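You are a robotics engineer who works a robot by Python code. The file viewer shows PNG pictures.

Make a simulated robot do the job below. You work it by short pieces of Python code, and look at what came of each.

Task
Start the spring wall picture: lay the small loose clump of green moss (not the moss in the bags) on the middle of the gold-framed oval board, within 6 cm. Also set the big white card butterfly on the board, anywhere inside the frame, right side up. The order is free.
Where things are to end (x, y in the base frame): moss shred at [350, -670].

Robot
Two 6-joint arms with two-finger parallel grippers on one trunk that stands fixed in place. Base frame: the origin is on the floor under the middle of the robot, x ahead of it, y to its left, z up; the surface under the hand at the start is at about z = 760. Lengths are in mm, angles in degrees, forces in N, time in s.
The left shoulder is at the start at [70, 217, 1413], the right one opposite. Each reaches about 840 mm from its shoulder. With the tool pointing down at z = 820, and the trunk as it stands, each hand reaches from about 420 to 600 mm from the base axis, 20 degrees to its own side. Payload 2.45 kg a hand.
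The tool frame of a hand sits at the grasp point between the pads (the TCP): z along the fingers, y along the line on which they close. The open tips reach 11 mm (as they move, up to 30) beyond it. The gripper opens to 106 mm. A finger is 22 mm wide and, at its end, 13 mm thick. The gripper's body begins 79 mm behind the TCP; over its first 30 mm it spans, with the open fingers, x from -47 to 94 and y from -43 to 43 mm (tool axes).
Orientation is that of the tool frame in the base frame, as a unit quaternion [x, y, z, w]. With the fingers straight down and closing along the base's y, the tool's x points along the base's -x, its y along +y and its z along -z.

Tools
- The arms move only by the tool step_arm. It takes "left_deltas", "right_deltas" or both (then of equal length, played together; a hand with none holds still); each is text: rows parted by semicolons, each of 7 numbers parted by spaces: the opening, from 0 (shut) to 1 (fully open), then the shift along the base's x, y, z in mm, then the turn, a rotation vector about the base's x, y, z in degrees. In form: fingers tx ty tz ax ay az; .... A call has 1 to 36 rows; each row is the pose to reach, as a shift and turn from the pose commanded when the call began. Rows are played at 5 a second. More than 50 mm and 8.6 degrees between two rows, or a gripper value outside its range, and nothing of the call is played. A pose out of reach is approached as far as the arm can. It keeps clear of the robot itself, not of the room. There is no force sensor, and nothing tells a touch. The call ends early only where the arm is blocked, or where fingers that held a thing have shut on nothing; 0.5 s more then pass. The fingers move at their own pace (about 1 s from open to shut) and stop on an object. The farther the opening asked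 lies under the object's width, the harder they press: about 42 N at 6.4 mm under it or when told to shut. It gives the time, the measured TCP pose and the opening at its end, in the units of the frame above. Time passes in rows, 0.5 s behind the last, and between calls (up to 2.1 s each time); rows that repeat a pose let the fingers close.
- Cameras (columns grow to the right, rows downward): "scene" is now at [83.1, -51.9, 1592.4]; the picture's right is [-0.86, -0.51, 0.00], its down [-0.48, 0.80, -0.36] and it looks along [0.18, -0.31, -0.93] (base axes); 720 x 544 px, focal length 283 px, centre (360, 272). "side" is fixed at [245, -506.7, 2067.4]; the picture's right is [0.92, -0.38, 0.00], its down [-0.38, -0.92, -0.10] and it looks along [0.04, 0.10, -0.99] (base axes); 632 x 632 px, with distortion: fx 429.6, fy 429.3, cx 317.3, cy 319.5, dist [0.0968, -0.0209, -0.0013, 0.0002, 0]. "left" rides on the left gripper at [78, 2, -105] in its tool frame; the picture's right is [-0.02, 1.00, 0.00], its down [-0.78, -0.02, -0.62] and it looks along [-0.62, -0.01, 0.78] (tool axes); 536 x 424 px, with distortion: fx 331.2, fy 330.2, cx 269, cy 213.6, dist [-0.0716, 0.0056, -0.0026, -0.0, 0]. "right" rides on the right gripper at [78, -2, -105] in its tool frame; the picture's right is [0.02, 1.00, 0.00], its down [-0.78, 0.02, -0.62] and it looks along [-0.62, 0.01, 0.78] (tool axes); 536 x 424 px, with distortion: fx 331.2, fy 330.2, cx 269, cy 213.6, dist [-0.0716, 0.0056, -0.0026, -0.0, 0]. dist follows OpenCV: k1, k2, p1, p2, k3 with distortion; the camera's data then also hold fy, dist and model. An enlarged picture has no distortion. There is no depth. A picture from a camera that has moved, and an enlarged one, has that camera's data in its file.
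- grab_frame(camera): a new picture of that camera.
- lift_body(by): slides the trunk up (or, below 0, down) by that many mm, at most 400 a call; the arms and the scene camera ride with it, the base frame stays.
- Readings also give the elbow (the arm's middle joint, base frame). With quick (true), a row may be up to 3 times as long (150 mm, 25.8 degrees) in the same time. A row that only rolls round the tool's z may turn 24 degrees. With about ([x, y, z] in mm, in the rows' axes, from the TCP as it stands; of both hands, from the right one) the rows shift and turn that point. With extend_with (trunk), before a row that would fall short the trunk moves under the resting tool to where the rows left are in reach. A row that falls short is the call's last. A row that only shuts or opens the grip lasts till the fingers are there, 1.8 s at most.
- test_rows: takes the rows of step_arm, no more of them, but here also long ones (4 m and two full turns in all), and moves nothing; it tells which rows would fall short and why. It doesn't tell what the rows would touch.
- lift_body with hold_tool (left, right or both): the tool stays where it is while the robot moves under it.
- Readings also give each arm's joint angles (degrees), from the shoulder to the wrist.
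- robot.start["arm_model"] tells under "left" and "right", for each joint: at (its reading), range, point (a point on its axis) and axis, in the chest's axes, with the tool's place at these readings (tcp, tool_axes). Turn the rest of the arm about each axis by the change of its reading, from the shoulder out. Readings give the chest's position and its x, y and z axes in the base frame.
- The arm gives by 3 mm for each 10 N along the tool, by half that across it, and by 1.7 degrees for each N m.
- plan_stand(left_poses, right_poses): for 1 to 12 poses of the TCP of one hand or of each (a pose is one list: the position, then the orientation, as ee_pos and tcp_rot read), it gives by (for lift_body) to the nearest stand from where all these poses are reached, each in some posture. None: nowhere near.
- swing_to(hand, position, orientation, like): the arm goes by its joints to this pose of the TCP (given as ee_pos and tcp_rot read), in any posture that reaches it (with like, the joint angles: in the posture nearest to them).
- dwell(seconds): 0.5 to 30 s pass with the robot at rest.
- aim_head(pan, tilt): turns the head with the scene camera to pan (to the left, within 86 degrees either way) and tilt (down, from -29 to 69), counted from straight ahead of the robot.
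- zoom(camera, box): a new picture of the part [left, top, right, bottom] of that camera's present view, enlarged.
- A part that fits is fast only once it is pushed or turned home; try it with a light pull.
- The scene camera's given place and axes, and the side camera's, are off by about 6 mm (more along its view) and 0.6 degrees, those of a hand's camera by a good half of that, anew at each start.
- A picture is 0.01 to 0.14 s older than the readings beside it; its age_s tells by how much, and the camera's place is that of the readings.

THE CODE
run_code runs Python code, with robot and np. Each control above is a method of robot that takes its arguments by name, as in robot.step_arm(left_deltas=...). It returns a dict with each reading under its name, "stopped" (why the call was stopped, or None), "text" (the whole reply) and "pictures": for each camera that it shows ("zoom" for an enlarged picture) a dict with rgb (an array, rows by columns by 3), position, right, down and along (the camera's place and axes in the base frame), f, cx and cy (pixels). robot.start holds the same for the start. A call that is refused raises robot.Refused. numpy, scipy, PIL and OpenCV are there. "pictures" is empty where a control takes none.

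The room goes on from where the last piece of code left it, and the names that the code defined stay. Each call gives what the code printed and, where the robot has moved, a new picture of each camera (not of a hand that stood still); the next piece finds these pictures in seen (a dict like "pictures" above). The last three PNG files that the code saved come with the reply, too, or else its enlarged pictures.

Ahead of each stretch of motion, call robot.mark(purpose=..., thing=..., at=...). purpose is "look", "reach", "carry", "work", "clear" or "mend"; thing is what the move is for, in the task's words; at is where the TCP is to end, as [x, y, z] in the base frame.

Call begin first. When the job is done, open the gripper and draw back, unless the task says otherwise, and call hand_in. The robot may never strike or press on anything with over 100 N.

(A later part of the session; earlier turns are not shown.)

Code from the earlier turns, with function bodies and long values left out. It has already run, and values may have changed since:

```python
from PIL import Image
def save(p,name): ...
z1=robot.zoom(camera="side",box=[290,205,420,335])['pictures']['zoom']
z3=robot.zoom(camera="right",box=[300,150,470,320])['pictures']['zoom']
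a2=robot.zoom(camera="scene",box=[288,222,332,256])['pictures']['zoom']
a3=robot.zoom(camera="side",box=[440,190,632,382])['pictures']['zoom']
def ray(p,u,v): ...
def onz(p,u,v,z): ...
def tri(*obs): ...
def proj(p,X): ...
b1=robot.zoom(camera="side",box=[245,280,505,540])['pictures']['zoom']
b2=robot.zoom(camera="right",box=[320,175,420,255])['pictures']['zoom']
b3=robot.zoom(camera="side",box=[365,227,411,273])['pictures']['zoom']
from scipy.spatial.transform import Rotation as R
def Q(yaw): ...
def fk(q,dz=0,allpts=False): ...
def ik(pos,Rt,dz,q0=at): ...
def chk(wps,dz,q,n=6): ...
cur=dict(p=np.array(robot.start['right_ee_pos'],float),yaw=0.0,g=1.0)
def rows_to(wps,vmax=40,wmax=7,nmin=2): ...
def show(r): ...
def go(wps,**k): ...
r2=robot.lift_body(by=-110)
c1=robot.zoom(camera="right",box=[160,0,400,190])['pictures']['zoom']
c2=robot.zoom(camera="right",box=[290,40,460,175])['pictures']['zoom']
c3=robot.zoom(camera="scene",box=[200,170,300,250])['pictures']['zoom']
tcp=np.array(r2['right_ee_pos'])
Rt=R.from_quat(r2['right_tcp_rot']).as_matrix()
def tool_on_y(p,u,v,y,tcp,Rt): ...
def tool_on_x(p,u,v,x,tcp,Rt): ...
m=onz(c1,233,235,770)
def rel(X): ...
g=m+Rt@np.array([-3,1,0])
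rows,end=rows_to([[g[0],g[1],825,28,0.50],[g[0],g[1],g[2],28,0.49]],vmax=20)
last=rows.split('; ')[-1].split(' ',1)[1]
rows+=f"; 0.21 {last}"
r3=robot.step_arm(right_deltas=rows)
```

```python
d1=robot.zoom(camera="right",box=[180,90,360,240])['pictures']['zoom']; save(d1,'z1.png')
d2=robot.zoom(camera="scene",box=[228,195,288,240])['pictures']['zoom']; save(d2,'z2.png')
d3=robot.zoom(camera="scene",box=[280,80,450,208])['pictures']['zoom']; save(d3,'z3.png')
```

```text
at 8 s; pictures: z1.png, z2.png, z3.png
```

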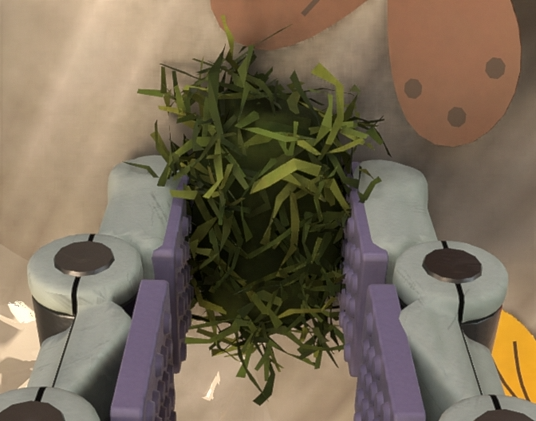

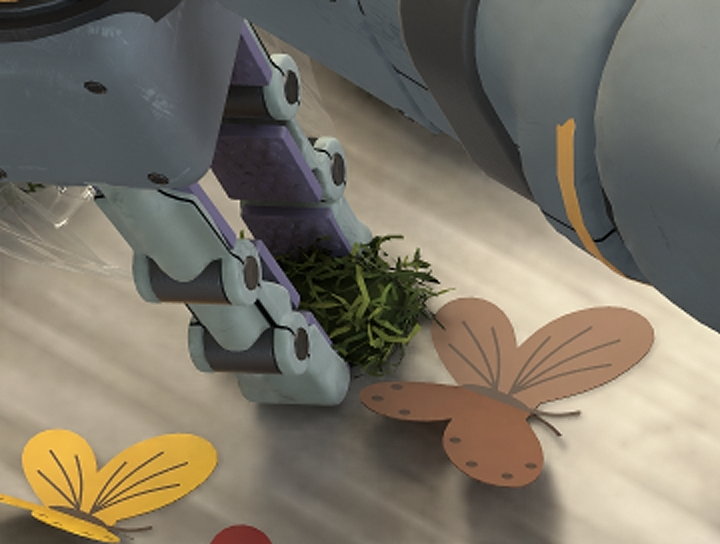

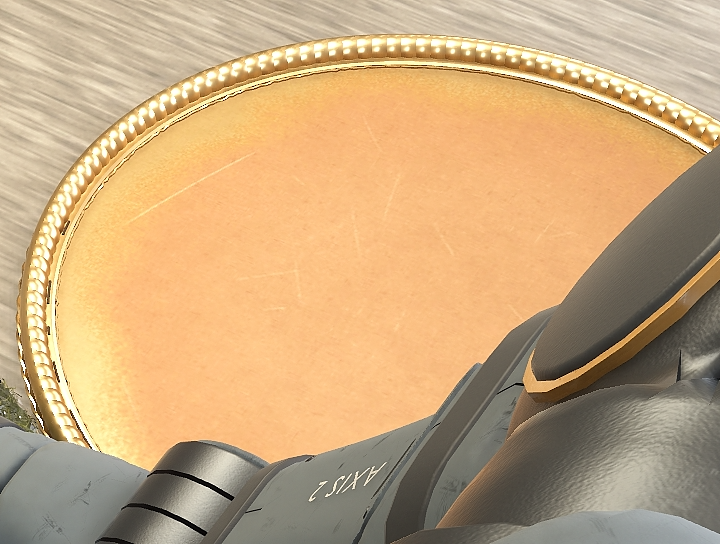

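```python
print('scratch',tri((d3,252,154),(b1,514,284)),tri((d3,296,271),(b1,415,247)))
cur['p']=np.array([575.2,-270.1,789.6])
robot.mark(purpose="carry",thing="loose clump of green moss",at=[350,-670,805])
cur['g']=0.17
rows,end=rows_to([[575,-271,835,28,0.17],[535,-340,878,26,0.17],[385,-610,875,20,0.17],[352,-669,848,18,0.17]],vmax=42)
rows="0.17 0 0 0 0 0 0; "+rows
r4=robot.step_arm(right_deltas=rows); show(r4)
cur.update(p=end[:3].copy(),yaw=end[3])
```

```text
scratch (array([ 583.4, -748.8,  764.7]), [np.float64(5.1), np.float64(5.1)]) (array([ 489.9, -662.6,  762.8]), [np.float64(5.9), np.float64(5.9)])
{'stopped': None, 't': 17.5, 'right_ee_pos': [352.9, -666.8, 845.5], 'right_tcp_rot': [-0.157, 0.988, 0.002, -0.002], 'right_finger_gap': 16.2, 'right_joint angles': [2.4, 61.1, 0.0, 53.2, 64.8, -75.4, -51.0], 'chest position': [3.1, -1.8, 1301.6]}
at 18 s; pictures: scene, right, side
```

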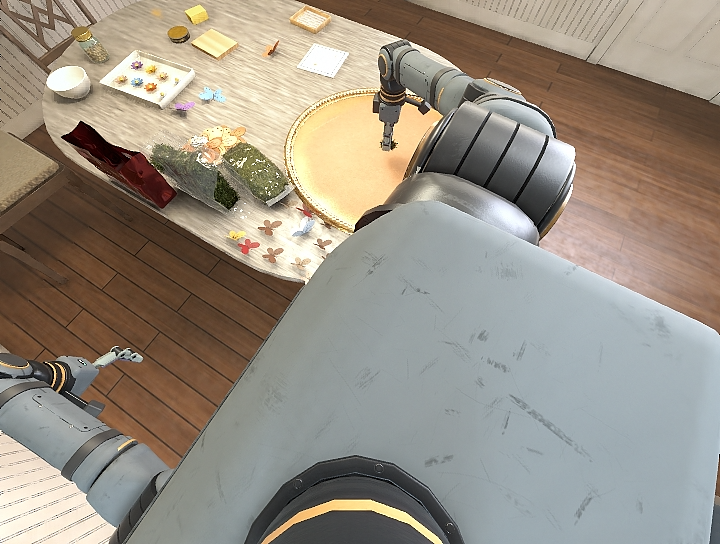

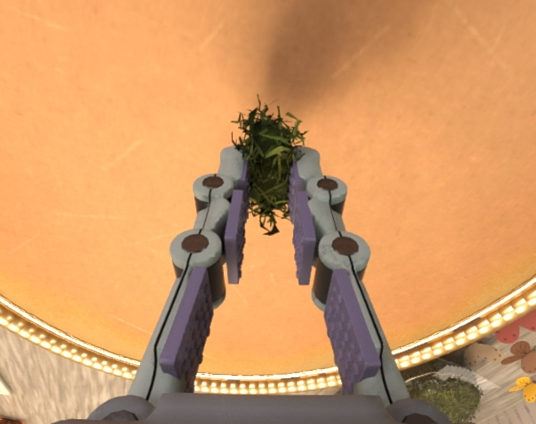

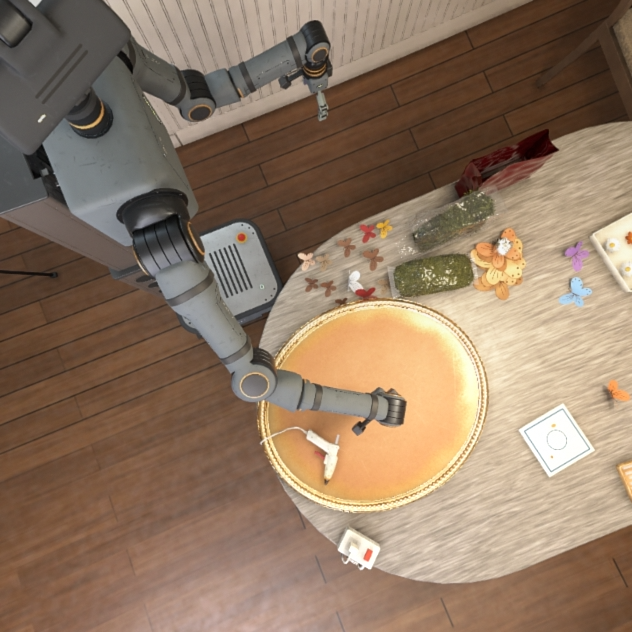

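```python
import cv2
e1=robot.zoom(camera="right",box=[0,0,536,424])['pictures']['zoom']
e2=robot.zoom(camera="side",box=[340,330,490,480])['pictures']['zoom']
e3=robot.zoom(camera="scene",box=[290,95,430,200])['pictures']['zoom']
def ortho(p,z,x0,x1,y0,y1,s=1.0):
    xs=np.arange(x0,x1,s);ys=np.arange(y1,y0,-s);X,Y=np.meshgrid(xs,ys)
    r=np.stack([X,Y,np.full_like(X,z)],-1)-p['position'];w=r@p['along']
    u=p['cx']+p['f']*(r@p['right'])/w;v=p['cy']+p['f']*(r@p['down'])/w
    return cv2.remap(p['rgb'],u.astype('f4'),v.astype('f4'),cv2.INTER_LINEAR)
def hp(im):
    g=im[...,1].astype('f4');return np.clip(128+22*(cv2.GaussianBlur(g,(0,0),1.2)-cv2.GaussianBlur(g,(0,0),5)),0,255).astype('u1')
ims=[hp(ortho(p,768,270,620,-820,-520,0.7)) for p in (e1,b1,d3)]
Image.fromarray(np.hstack(ims)).save('z1.png')
```

```text
at 18 s; pictures: z1.png
```

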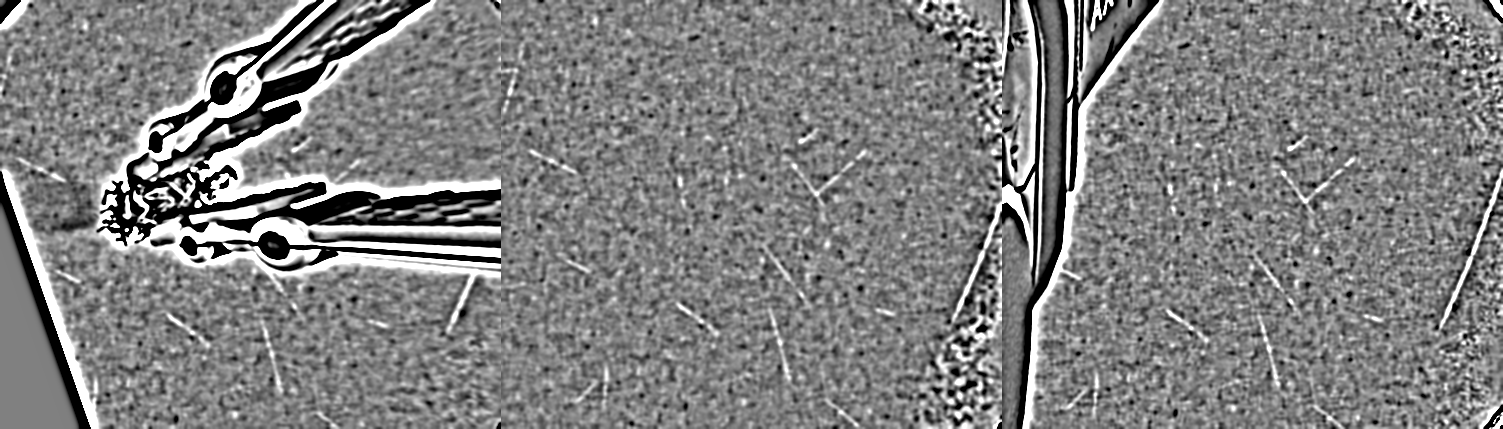

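```python
cur['p']=np.array([352.6,-667.5,846.3])
robot.mark(purpose="carry",thing="loose clump of green moss",at=[353,-669,802])
rows,end=rows_to([[353,-669,802,18,0.17]],vmax=16)
last=rows.split('; ')[-1].split(' ',1)[1]
rows+=f"; 0.42 {last}"
r5=robot.step_arm(right_deltas=rows); show(r5)
cur.update(p=end[:3].copy(),g=0.42)
if 'right' in r5['pictures']: save(r5['pictures']['right'],'z1.png')
if r5['stopped'] is None and r5['right_finger_gap']>38:
    robot.mark(purpose="reach",thing="big white card butterfly",at=[415,-333,865])
    r6=go([[354,-667,850,19,0.42],[368,-600,880,28,0.40],[408,-380,878,57,0.30],[415,-333,865,62,0.30]],vmax=42)
```

```text
{'stopped': None, 't': 19.0, 'right_ee_pos': [354.6, -668.7, 803.3], 'right_tcp_rot': [-0.157, 0.988, 0.001, -0.001], 'right_finger_gap': 44.1, 'right_joint angles': [11.5, 53.8, 0.0, 41.2, 56.1, -72.3, -57.8], 'chest position': [3.1, -1.7, 1301.6]}
{'stopped': None, 't': 22.8, 'right_ee_pos': [414.5, -333.6, 865.8], 'right_tcp_rot': [-0.516, 0.856, 0.001, 0.001], 'right_finger_gap': 32.2, 'right_joint angles': [-1.7, 29.3, 0.0, 105.8, 30.0, -101.8, -54.2], 'chest position': [2.8, -1.0, 1302.2]}
at 23 s; pictures: scene, right, side
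```

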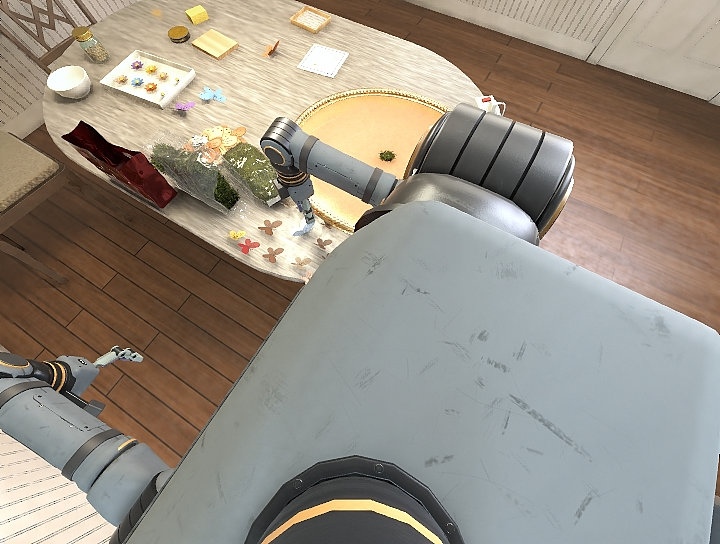

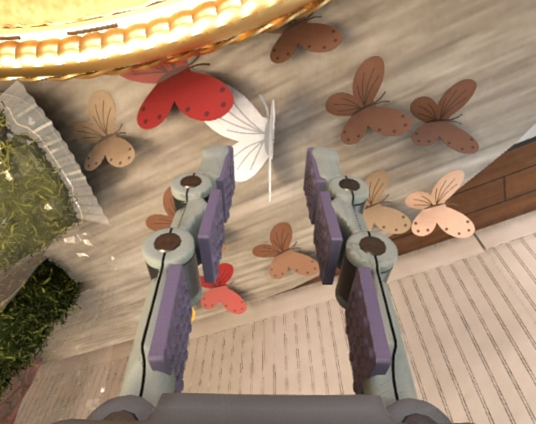

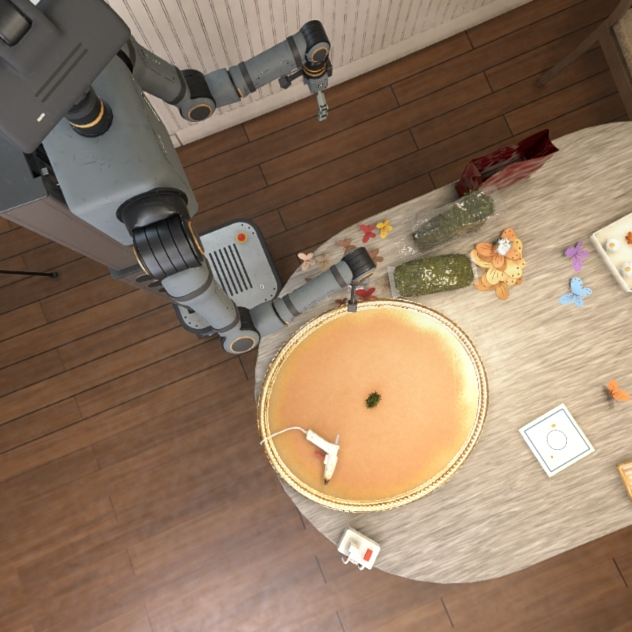

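```python
f1=robot.zoom(camera="right",box=[130,45,350,219])['pictures']['zoom']; save(f1,'z1.png')
f2=robot.zoom(camera="scene",box=[275,195,335,240])['pictures']['zoom']; save(f2,'z2.png')
```

```text
at 23 s; pictures: z1.png, z2.png
```

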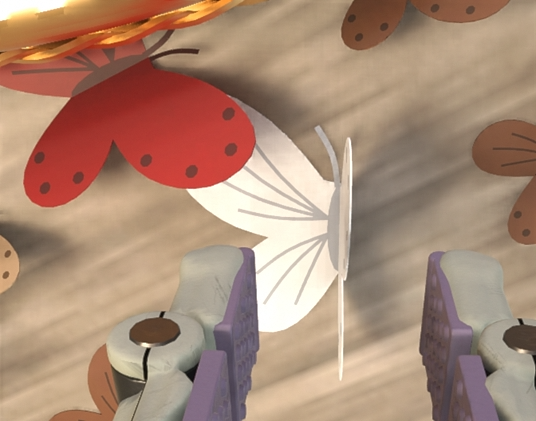

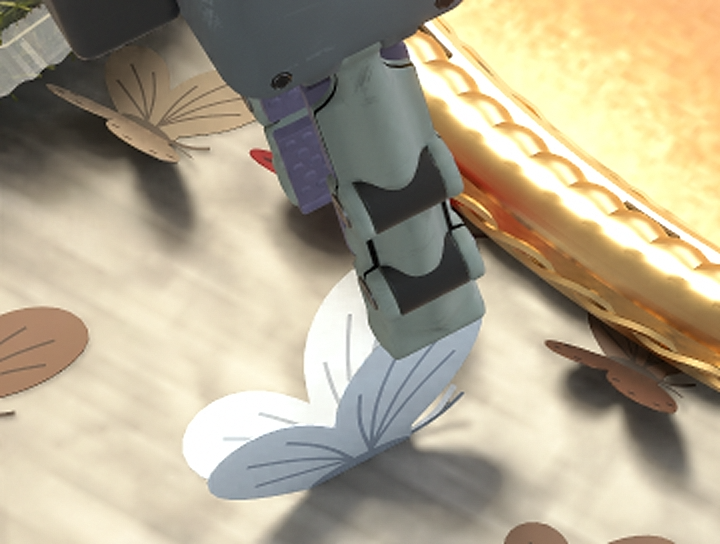

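```python
tcp=np.array(r6['right_ee_pos']);Rt=R.from_quat(r6['right_tcp_rot']).as_matrix()
O=np.array([tcp[0],tcp[1],760.])
def rel(X):
    v=Rt.T@(np.array(X)-O); v[2]*=-1; return v
for a,b in [((229,113),(165,179)),((231,150),(200,211)),((192,171),(191,257)),((146,160),(146,276)),((79,177),(112,335)),((44,188),(97,366))]:
    X,e=tri((f1,*a),(b2,*b));print('red dot',X,e,rel(X))
X,e=tri((f1,267,237),(b2,326,177));print('flat notch',X,e,rel(X))
X,e=tri((f1,318,127),(b2,248,63));print('antenna',X,e,rel(X))
for n,u,v,z in [('red tip',255,135,790),('red',245,165,790),('red',215,185,787),('red',190,189,785),('body a',340,180,761),('body b',339,277,761),('flat',230,95,761),('flat',188,192,761),('flat hind',270,331,761),('fore tip',348,138,800),('fore top',345,279,795),('hind tip',341,380,783),('brownR',473,155,761),('brownR2',510,220,775),('dark',352,50,772),('rim',240,8,785),('rim',100,45,785)]:
    print(n,rel(onz(f1,u,v,z)))
# standing wing outline from the first scene picture, on the wing's plane
root=onz(a2,385,443,761)
n=Rt[:,1]
for u,v in [(440,412),(500,350),(524,285),(500,265),(430,295),(375,350),(352,410),(270,425),(215,460),(202,485),(240,495),(320,478)]:
    o,d=ray(a2,u,v);X=o+d*((root-o)@n)/(d@n);print((u,v),rel(X))
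print(tool_on_x(f1,252,250,11,tcp,Rt),tool_on_x(f1,430,254,11,tcp,Rt))
```

```text
red dot [ 429.6 -362.   785.7] [np.float64(0.3), np.float64(0.3)] [ 18.  -26.6  25.8]
red dot [ 431.8 -356.2  792.5] [np.float64(0.5), np.float64(0.5)] [ 11.8 -25.8  32.6]
red dot [ 442.4 -356.2  793.4] [np.float64(0.4), np.float64(0.4)] [  6.9 -35.2  33.4]
red dot [ 453.3 -361.7  786.4] [np.float64(0.4), np.float64(0.4)] [  6.7 -47.4  26.5]
red dot [ 472.1 -365.   783.4] [np.float64(0.4), np.float64(0.4)] [  0.8 -65.6  23.4]
red dot [ 482.9 -366.1  781.4] [np.float64(0.4), np.float64(0.4)] [ -3.3 -75.6  21.4]
flat notch [ 443.5 -322.7  765.9] [np.float64(0.3), np.float64(0.3)] [-23.2 -20.6   5.9]
antenna [ 415.9 -344.2  766.1] [np.float64(0.5), np.float64(0.5)] [ 8.7 -6.2  6.1]
red tip [ 14.2 -20.1  30.1]
red [  7.  -22.8  30. ]
red [  0.6 -30.8  27. ]
red [ -1.4 -37.5  25. ]
body a [-8.   0.2  1. ]
body b [-38.7   0.6   0.9]
flat [ 14.4 -29.1   1.1]
flat [-12.5 -42.7   1. ]
flat hind [-58.7 -21.1   0.9]
fore tip [17.5  1.4 40. ]
fore top [-20.5   1.8  34.9]
hind tip [-61.5   1.8  22.8]
brownR [-0.1 36.6  1. ]
brownR2 [-12.6  46.4  14.9]
dark [28.8  2.3 12.1]
rim [ 40.  -22.6  25.1]
rim [ 31.8 -54.3  25.1]
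(440, 412) [-6.   3.2  1.6]
(500, 350) [ 9.6  3.2 13.3]
(524, 285) [18.   3.2 32.9]
(500, 265) [14.4  3.2 44.9]
(430, 295) [-0.7  3.2 47.3]
(375, 350) [-14.4   3.2  38. ]
(352, 410) [-22.7   3.2  20.3]
(270, 425) [-38.9   3.2  30.9]
(215, 460) [-51.4   3.2  28.7]
(202, 485) [-55.7   3.2  22. ]
(240, 495) [-49.7   3.2  10.7]
(320, 478) [-33.6   3.2   0.8]
[ 11.  -16.5  24.8] [11.  16.4 24.6]
at 23 s; pictures: none, as the robot has not moved
```

```python
cur['p']=tcp.copy()
g=tcp+Rt@np.array([-16,1.0,0]); g[2]=797; print(g)
robot.mark(purpose="reach",thing="big white card butterfly",at=[float(x) for x in g])
rows,end=rows_to([[g[0],g[1],835,62,0.21],[g[0],g[1],g[2],62,0.21]],vmax=18)
last=rows.split('; ')[-1].split(' ',1)[1]
rows+=f"; 0 {last}"
print(rows)
r7=robot.step_arm(right_deltas=rows); show(r7)
cur.update(p=end[:3].copy(),g=0.0)
g1=robot.zoom(camera="right",box=[140,60,400,265])['pictures']['zoom']; save(g1,'z1.png')
g2=robot.zoom(camera="scene",box=[275,200,335,245])['pictures']['zoom']; save(g2,'z2.png')
```

```text
[ 421.1 -319.   797. ]
0.268 2.3 5.2 -7.1 0 0 0.00; 0.228 5.3 11.7 -18.4 0 0 0.00; 0.210 6.6 14.6 -32.3 0 0 0.00; 0.210 6.6 14.6 -47.0 0 0 0.00; 0.210 6.6 14.6 -60.0 0 0 0.00; 0.210 6.6 14.6 -68.8 0 0 0.00; 0 6.6 14.6 -68.8 0 0 0.00
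{'stopped': None, 't': 25.2, 'right_ee_pos': [420.5, -318.9, 798.2], 'right_tcp_rot': [-0.516, 0.857, -0.001, -0.001], 'right_finger_gap': 0.9, 'right_joint angles': [-1.0, 19.6, 0.0, 95.2, 19.4, -93.7, -60.4], 'chest position': [2.8, -0.9, 1302.2]}
at 25 s; pictures: scene, right, side, z1.png, z2.png
```

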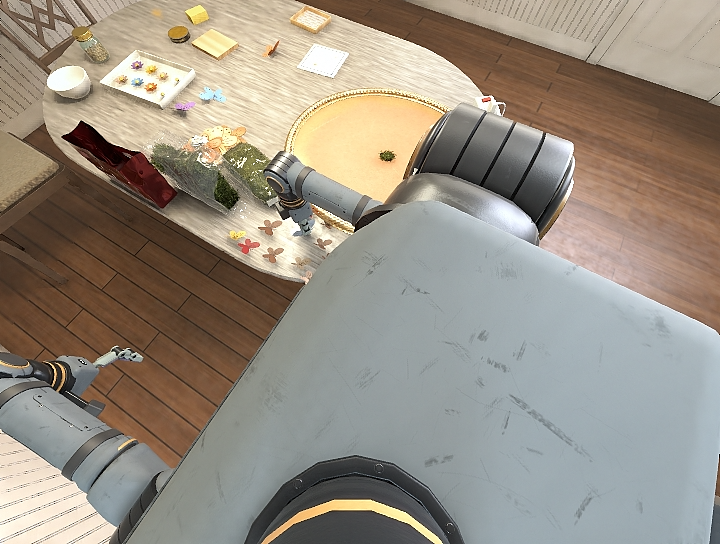

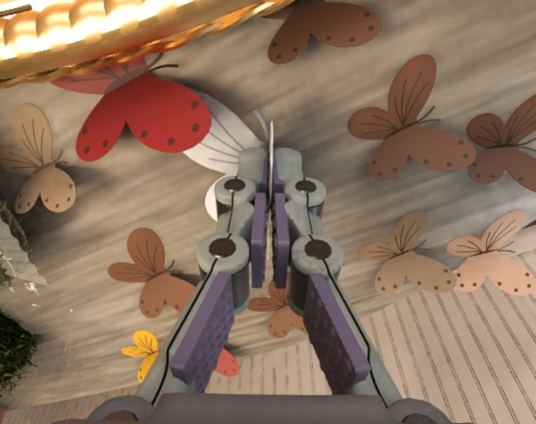

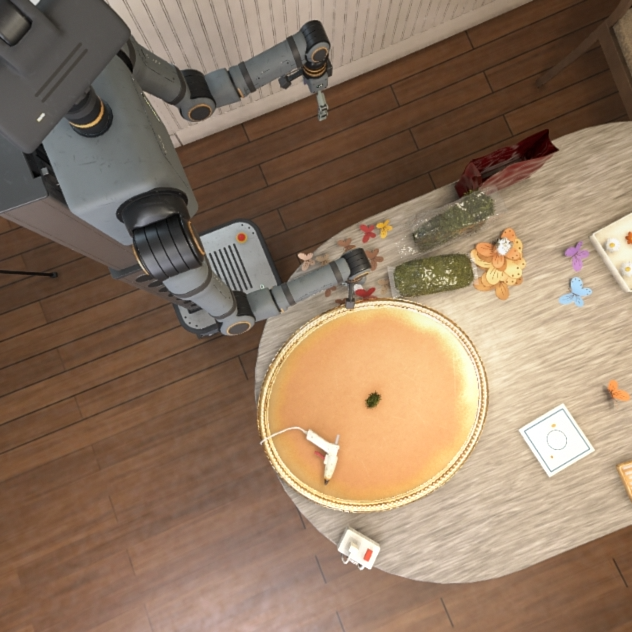

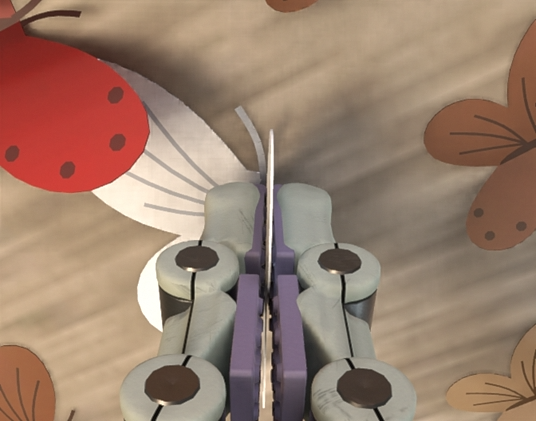

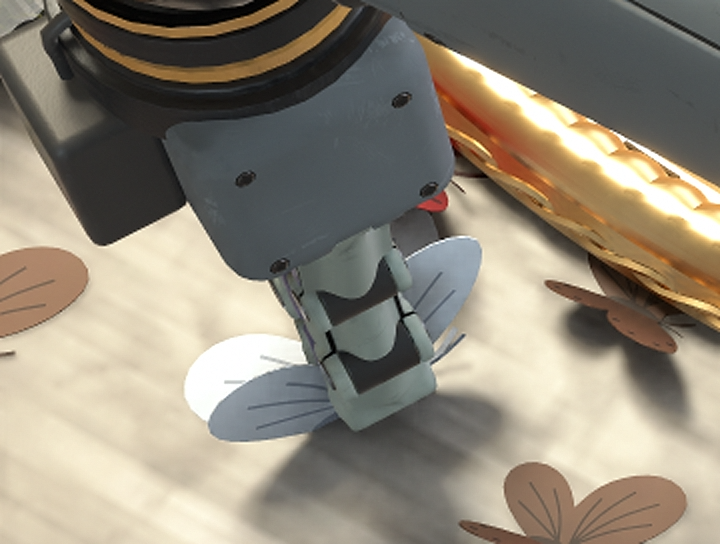

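```python
p0=np.array([420.7,-318.9,797.8]); cur['p']=p0.copy()
robot.mark(purpose="carry",thing="big white card butterfly",at=[430,-545,810])
def L(x,y,z): v=Rt@np.array([x,y,0]); v[2]=z; return v
pts=[L(-6,2,3),L(-15,5,5),L(-24,7,9),L(-28,8,22),L(-28,8,42),L(-24,7,62)]
pts+=[np.array(a)-p0 for a in [(426,-315,872),(427,-348,876),(428,-390,876),(429,-433,875),(429.5,-474,872),(430,-510,864),(430,-533,851),(430,-543,837),(430,-545,828)]]
rows='; '.join(f"0 {p[0]:.1f} {p[1]:.1f} {p[2]:.1f} 0 0 0" for p in pts)
r8=robot.step_arm(right_deltas=rows); show(r8)
cur['p']=p0+pts[-1]
k1=robot.zoom(camera="right",box=[140,60,400,265])['pictures']['zoom']; save(k1,'z1.png')
u,v=proj(r8['pictures']['scene'],[430,-545,795])
k2=robot.zoom(camera="scene",box=[int(u-30),int(v-22),int(u+30),int(v+23)])['pictures']['zoom']; save(k2,'z2.png')
k3=robot.zoom(camera="side",box=[290,205,420,335])['pictures']['zoom']; save(k3,'z3.png')
```

```text
{'stopped': None, 't': 28.9, 'right_ee_pos': [429.0, -544.7, 826.8], 'right_tcp_rot': [-0.517, 0.856, 0.002, 0.0], 'right_finger_gap': 0.9, 'right_joint angles': [8.5, 46.9, 0.0, 67.3, 46.8, -82.8, -78.6], 'chest position': [2.5, -1.8, 1301.5]}
Traceback (most recent call last):
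  File "code19", line 11, in <module>
    u,v=proj(r8['pictures']['scene'],[430,-545,795])
             ~~~~~~~~~~~~~~^^^^^^^^^
KeyError: 'scene'
at 29 s; pictures: scene, right, side, z1.png
```

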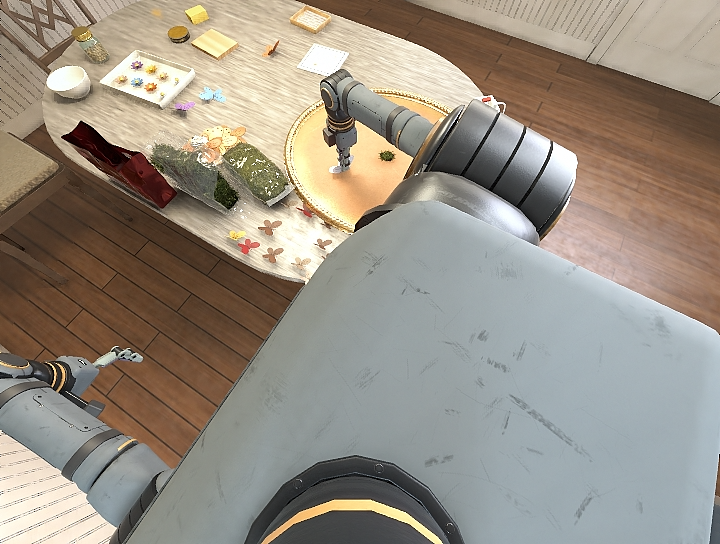

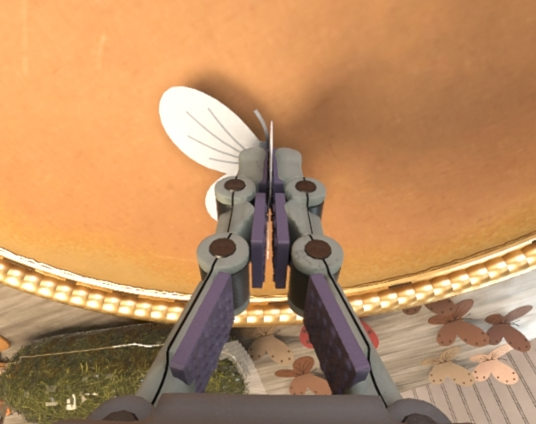

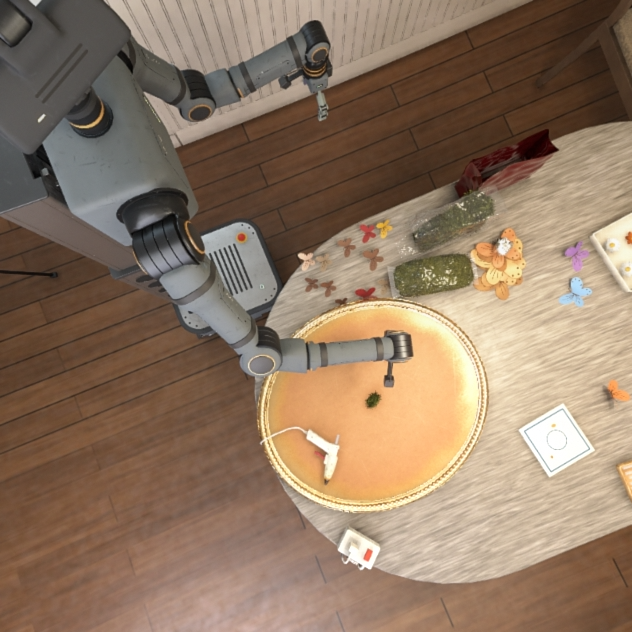

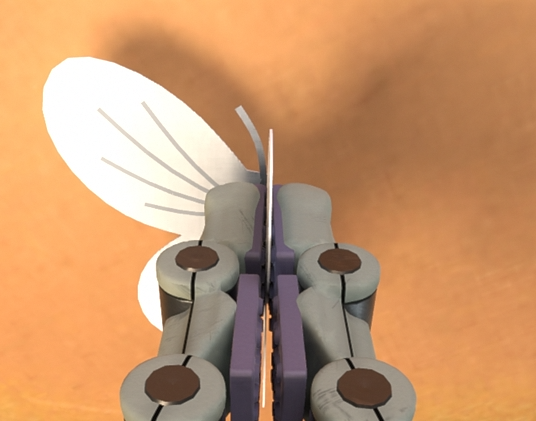

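```python
e4=robot.zoom(camera="right",box=[0,0,536,424])['pictures']['zoom']
def hpf(im):
    g=im[...,1].astype('f4');return cv2.GaussianBlur(g,(0,0),1.2)-cv2.GaussianBlur(g,(0,0),5)
ref=hpf(ortho(b1,772,250,620,-720,-400,0.5))
A=[];B=[]
for u,v in [(70,50),(90,120),(90,190),(150,45),(250,45),(380,50),(460,50),(400,120),(470,130),(420,200)]:
    X=onz(e4,u,v,772);x,y=round(X[0]),round(X[1])
    t=hpf(ortho(e4,772,x-20,x+20,y-20,y+20,0.5))[8:-8,8:-8]
    i0=int((-400-(y+16))*2);j0=int((x-16-250)*2)
    s=cv2.matchTemplate(ref[i0-36:i0+64+36,j0-36:j0+64+36],t,cv2.TM_CCOEFF_NORMED)
    _,mx,_,loc=cv2.minMaxLoc(s);d=np.array([loc[0]-36,-(loc[1]-36)])/2
    print((x,y),d,round(mx,2))
    if mx>0.5:A.append([x,y]);B.append([x+d[0],y+d[1]])
A=np.array(A,float);B=np.array(B);a=(A-A.mean(0))@[1,1j];b=(B-B.mean(0))@[1,1j];s=abs((a.conj()@b)/(a.conj()@a))
print('board z',e4['position'][2]-(e4['position'][2]-772)*s)
k2=robot.zoom(camera="scene",box=[312,142,372,187])['pictures']['zoom']; save(k2,'z2.png')
k3=robot.zoom(camera="side",box=[290,205,420,335])['pictures']['zoom']; save(k3,'z3.png')
```

```text
(492, -632) [ 9.  -7.5] 0.29
(511, -603) [6.5 7. ] 0.86
(547, -569) [6.5 7. ] 0.88
(457, -617) [ 3.  13.5] 0.23
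(415, -595) [12. -9.] 0.19
(361, -565) [13.  0.] 0.18
(326, -548) [-0.5 -8.5] 0.28
(359, -526) [6.5 6. ] 0.84
(325, -502) [-12.5 -13. ] 0.22
(359, -464) [-14.5   7.5] 0.23
board z 772.2776013824831
at 29 s; pictures: z2.png, z3.png
```

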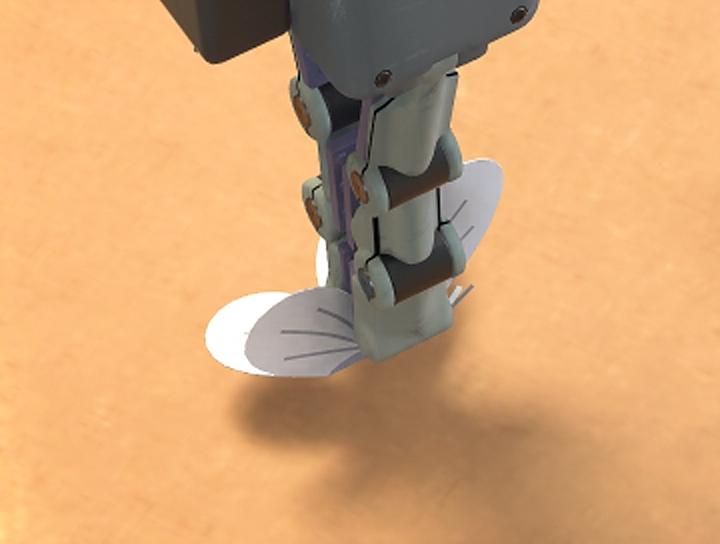

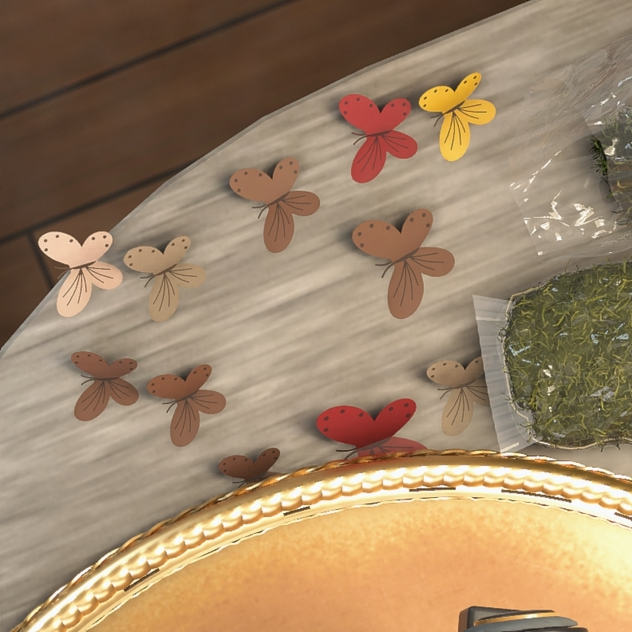

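```python
robot.mark(purpose="carry",thing="big white card butterfly",at=[429,-545,810])
r9=robot.step_arm(right_deltas="0 0 0 -8 0 0 0; 0 0 0 -14 0 0 0; 0 0 0 -17.3 0 0 0"); show(r9)
robot.mark(purpose="clear",thing="big white card butterfly",at=[429,-545,905])
r10=robot.step_arm(right_deltas="0.35 0 0 0 0 0 0; 0.4 0 0 12 0 0 0; 0.55 0 0 35 0 0 0; 0.75 0 0 62 0 0 0; 0.9 0 0 84 0 0 0; 1 0 0 95 0 0 0"); show(r10)
n1=robot.zoom(camera="right",box=[150,0,370,174])['pictures']['zoom']; save(n1,'z1.png')
n2=robot.zoom(camera="scene",box=[280,110,420,215])['pictures']['zoom']; save(n2,'z2.png')
n3=robot.grab_frame(camera="side")['pictures']['side']
s0=robot.start['pictures']['side']['rgb']
Image.fromarray(np.hstack([s0[120:340,370:590],n3['rgb'][120:340,370:590]])).resize((1320,660),Image.BICUBIC).save('z3.png')
```

```text
{'stopped': None, 't': 30.0, 'right_ee_pos': [429.8, -545.4, 809.8], 'right_tcp_rot': [-0.516, 0.857, 0.0, 0.0], 'right_finger_gap': 0.9, 'right_joint angles': [9.6, 44.8, 0.0, 64.2, 44.7, -80.9, -80.2], 'chest position': [2.6, -1.7, 1301.5]}
{'stopped': None, 't': 32.1, 'right_ee_pos': [431.3, -545.9, 904.7], 'right_tcp_rot': [-0.516, 0.857, -0.001, 0.0], 'right_finger_gap': 105.4, 'right_joint angles': [5.3, 57.1, 0.0, 78.8, 56.5, -89.0, -71.4], 'chest position': [2.5, -1.8, 1301.5]}
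at 32 s; pictures: scene, right, side, z1.png, z2.png, z3.png
```

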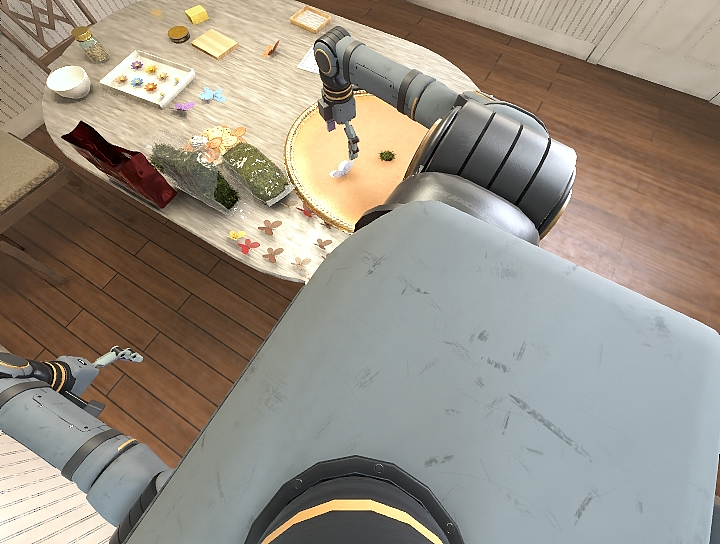

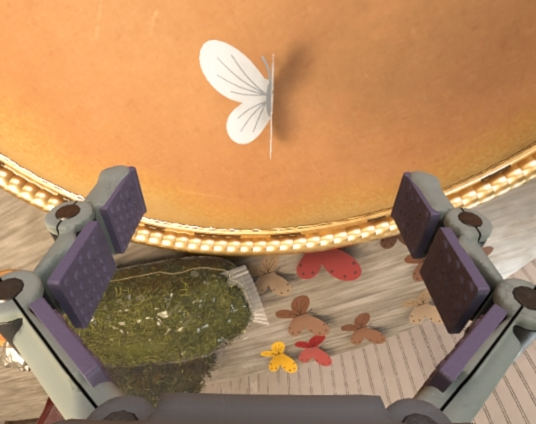

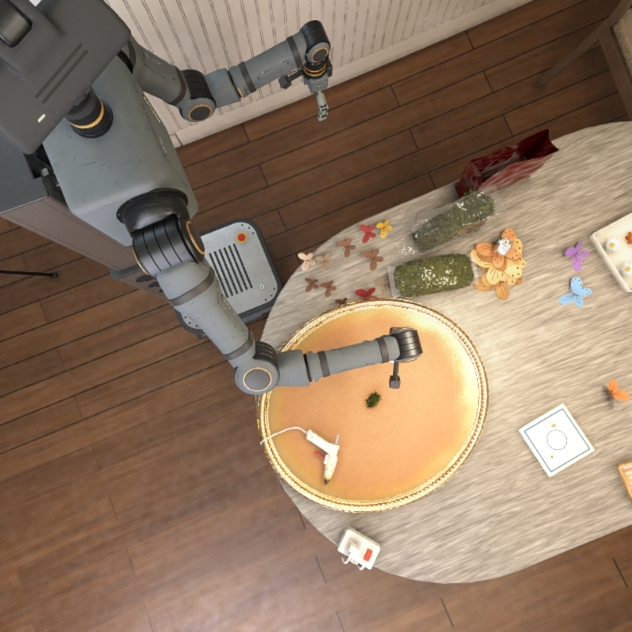

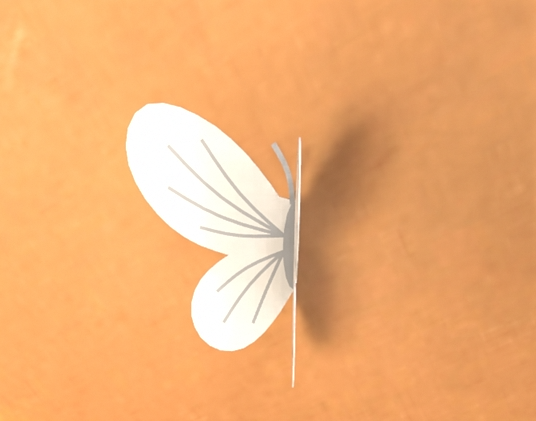

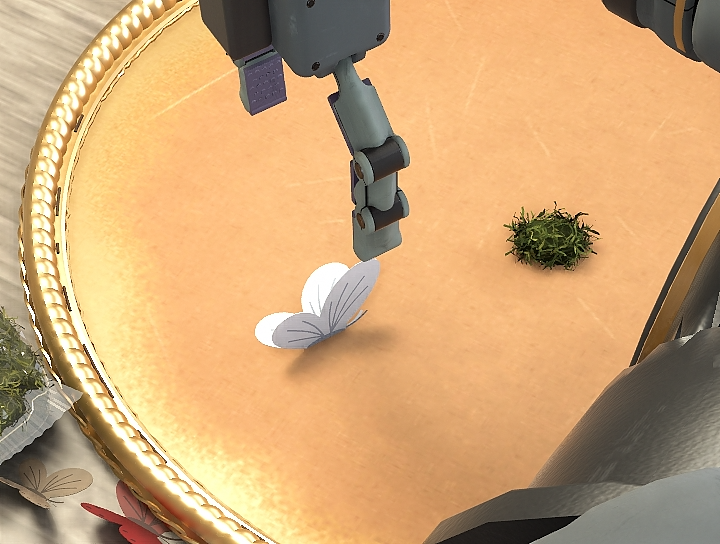

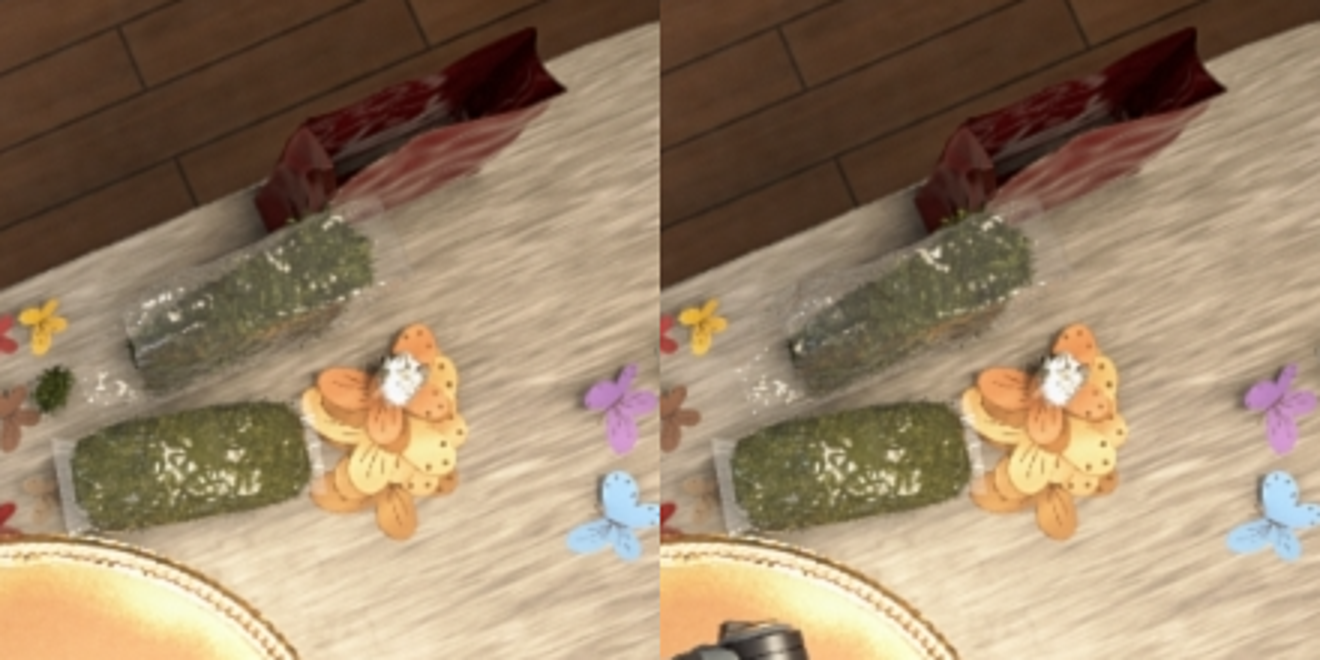

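```python
q1=robot.zoom(camera="side",box=[353,380,393,420])['pictures']['zoom']
im=q1['rgb'].astype(int);mk=(im[...,1]>im[...,0]-3)&(im[...,2]<im[...,1]-12)
vv,uu=np.nonzero(mk);X,e=tri((q1,np.median(uu),np.median(vv)),(n2,551,238));print('moss',X,e,np.linalg.norm(X[:2]-[350,-670]))
print('butterfly',onz(n1,290,245,773))
q2=robot.zoom(camera="side",box=[440,190,632,382])['pictures']['zoom']
Image.fromarray(np.hstack([a3['rgb'][:320,:320],q2['rgb'][:320,:320]])).resize((1280,640)).save('z1.png')
Image.fromarray(np.hstack([z1['rgb'][:320,312:],k3['rgb'][:320,312:]])).resize((1280,640)).save('z2.png')
q3=robot.zoom(camera="scene",box=[130,120,280,233])['pictures']['zoom'];save(q3,'z3.png')
```

```text
moss [ 351.8 -667.1  779.2] [np.float64(4.7), np.float64(4.7)] 3.4132096331751893
butterfly [ 433.3 -542.8  773. ]
at 32 s; pictures: z1.png, z2.png, z3.png
```

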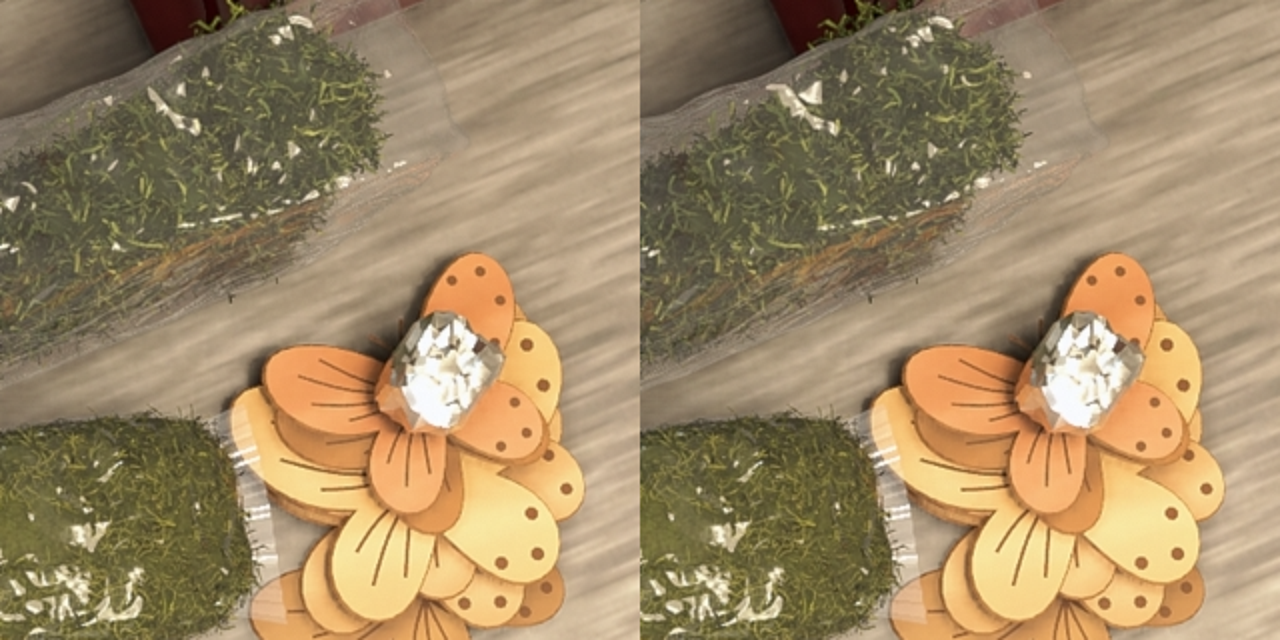

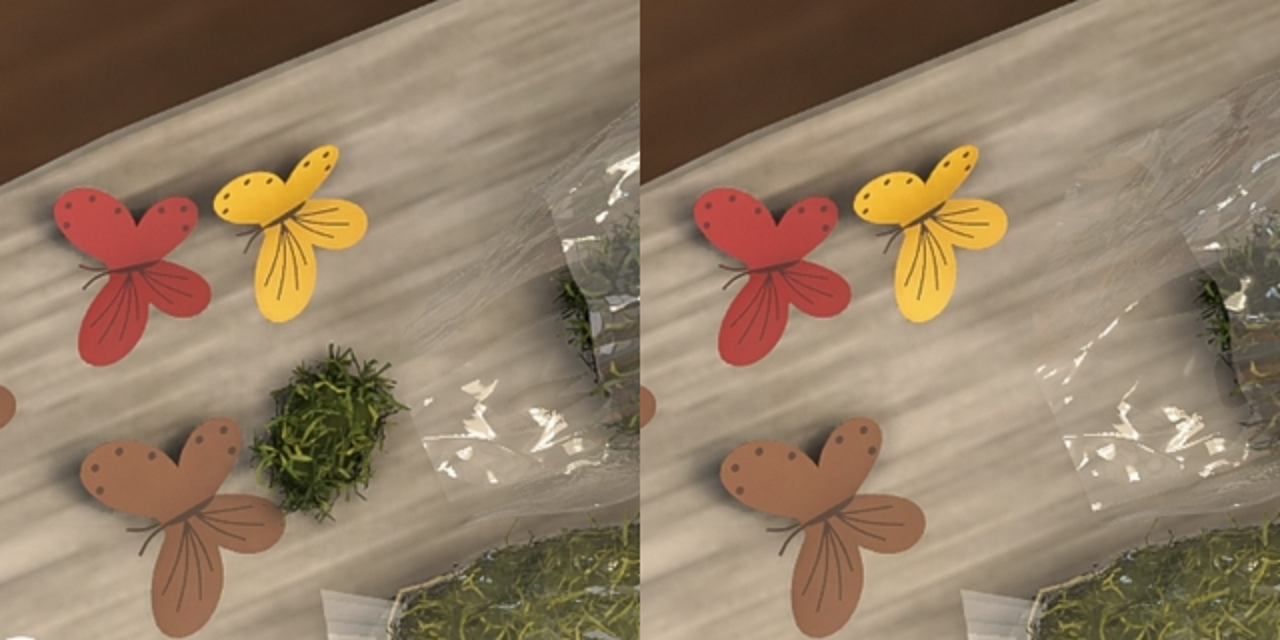

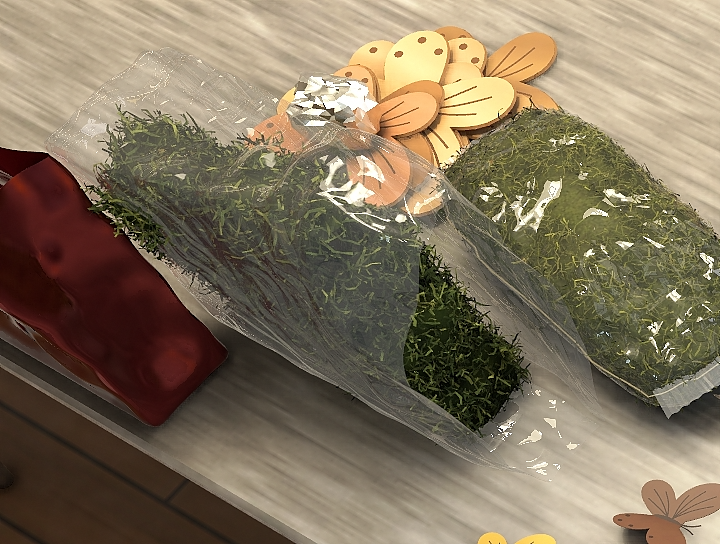

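Request:
hand_in()

```text
Handed in.
```

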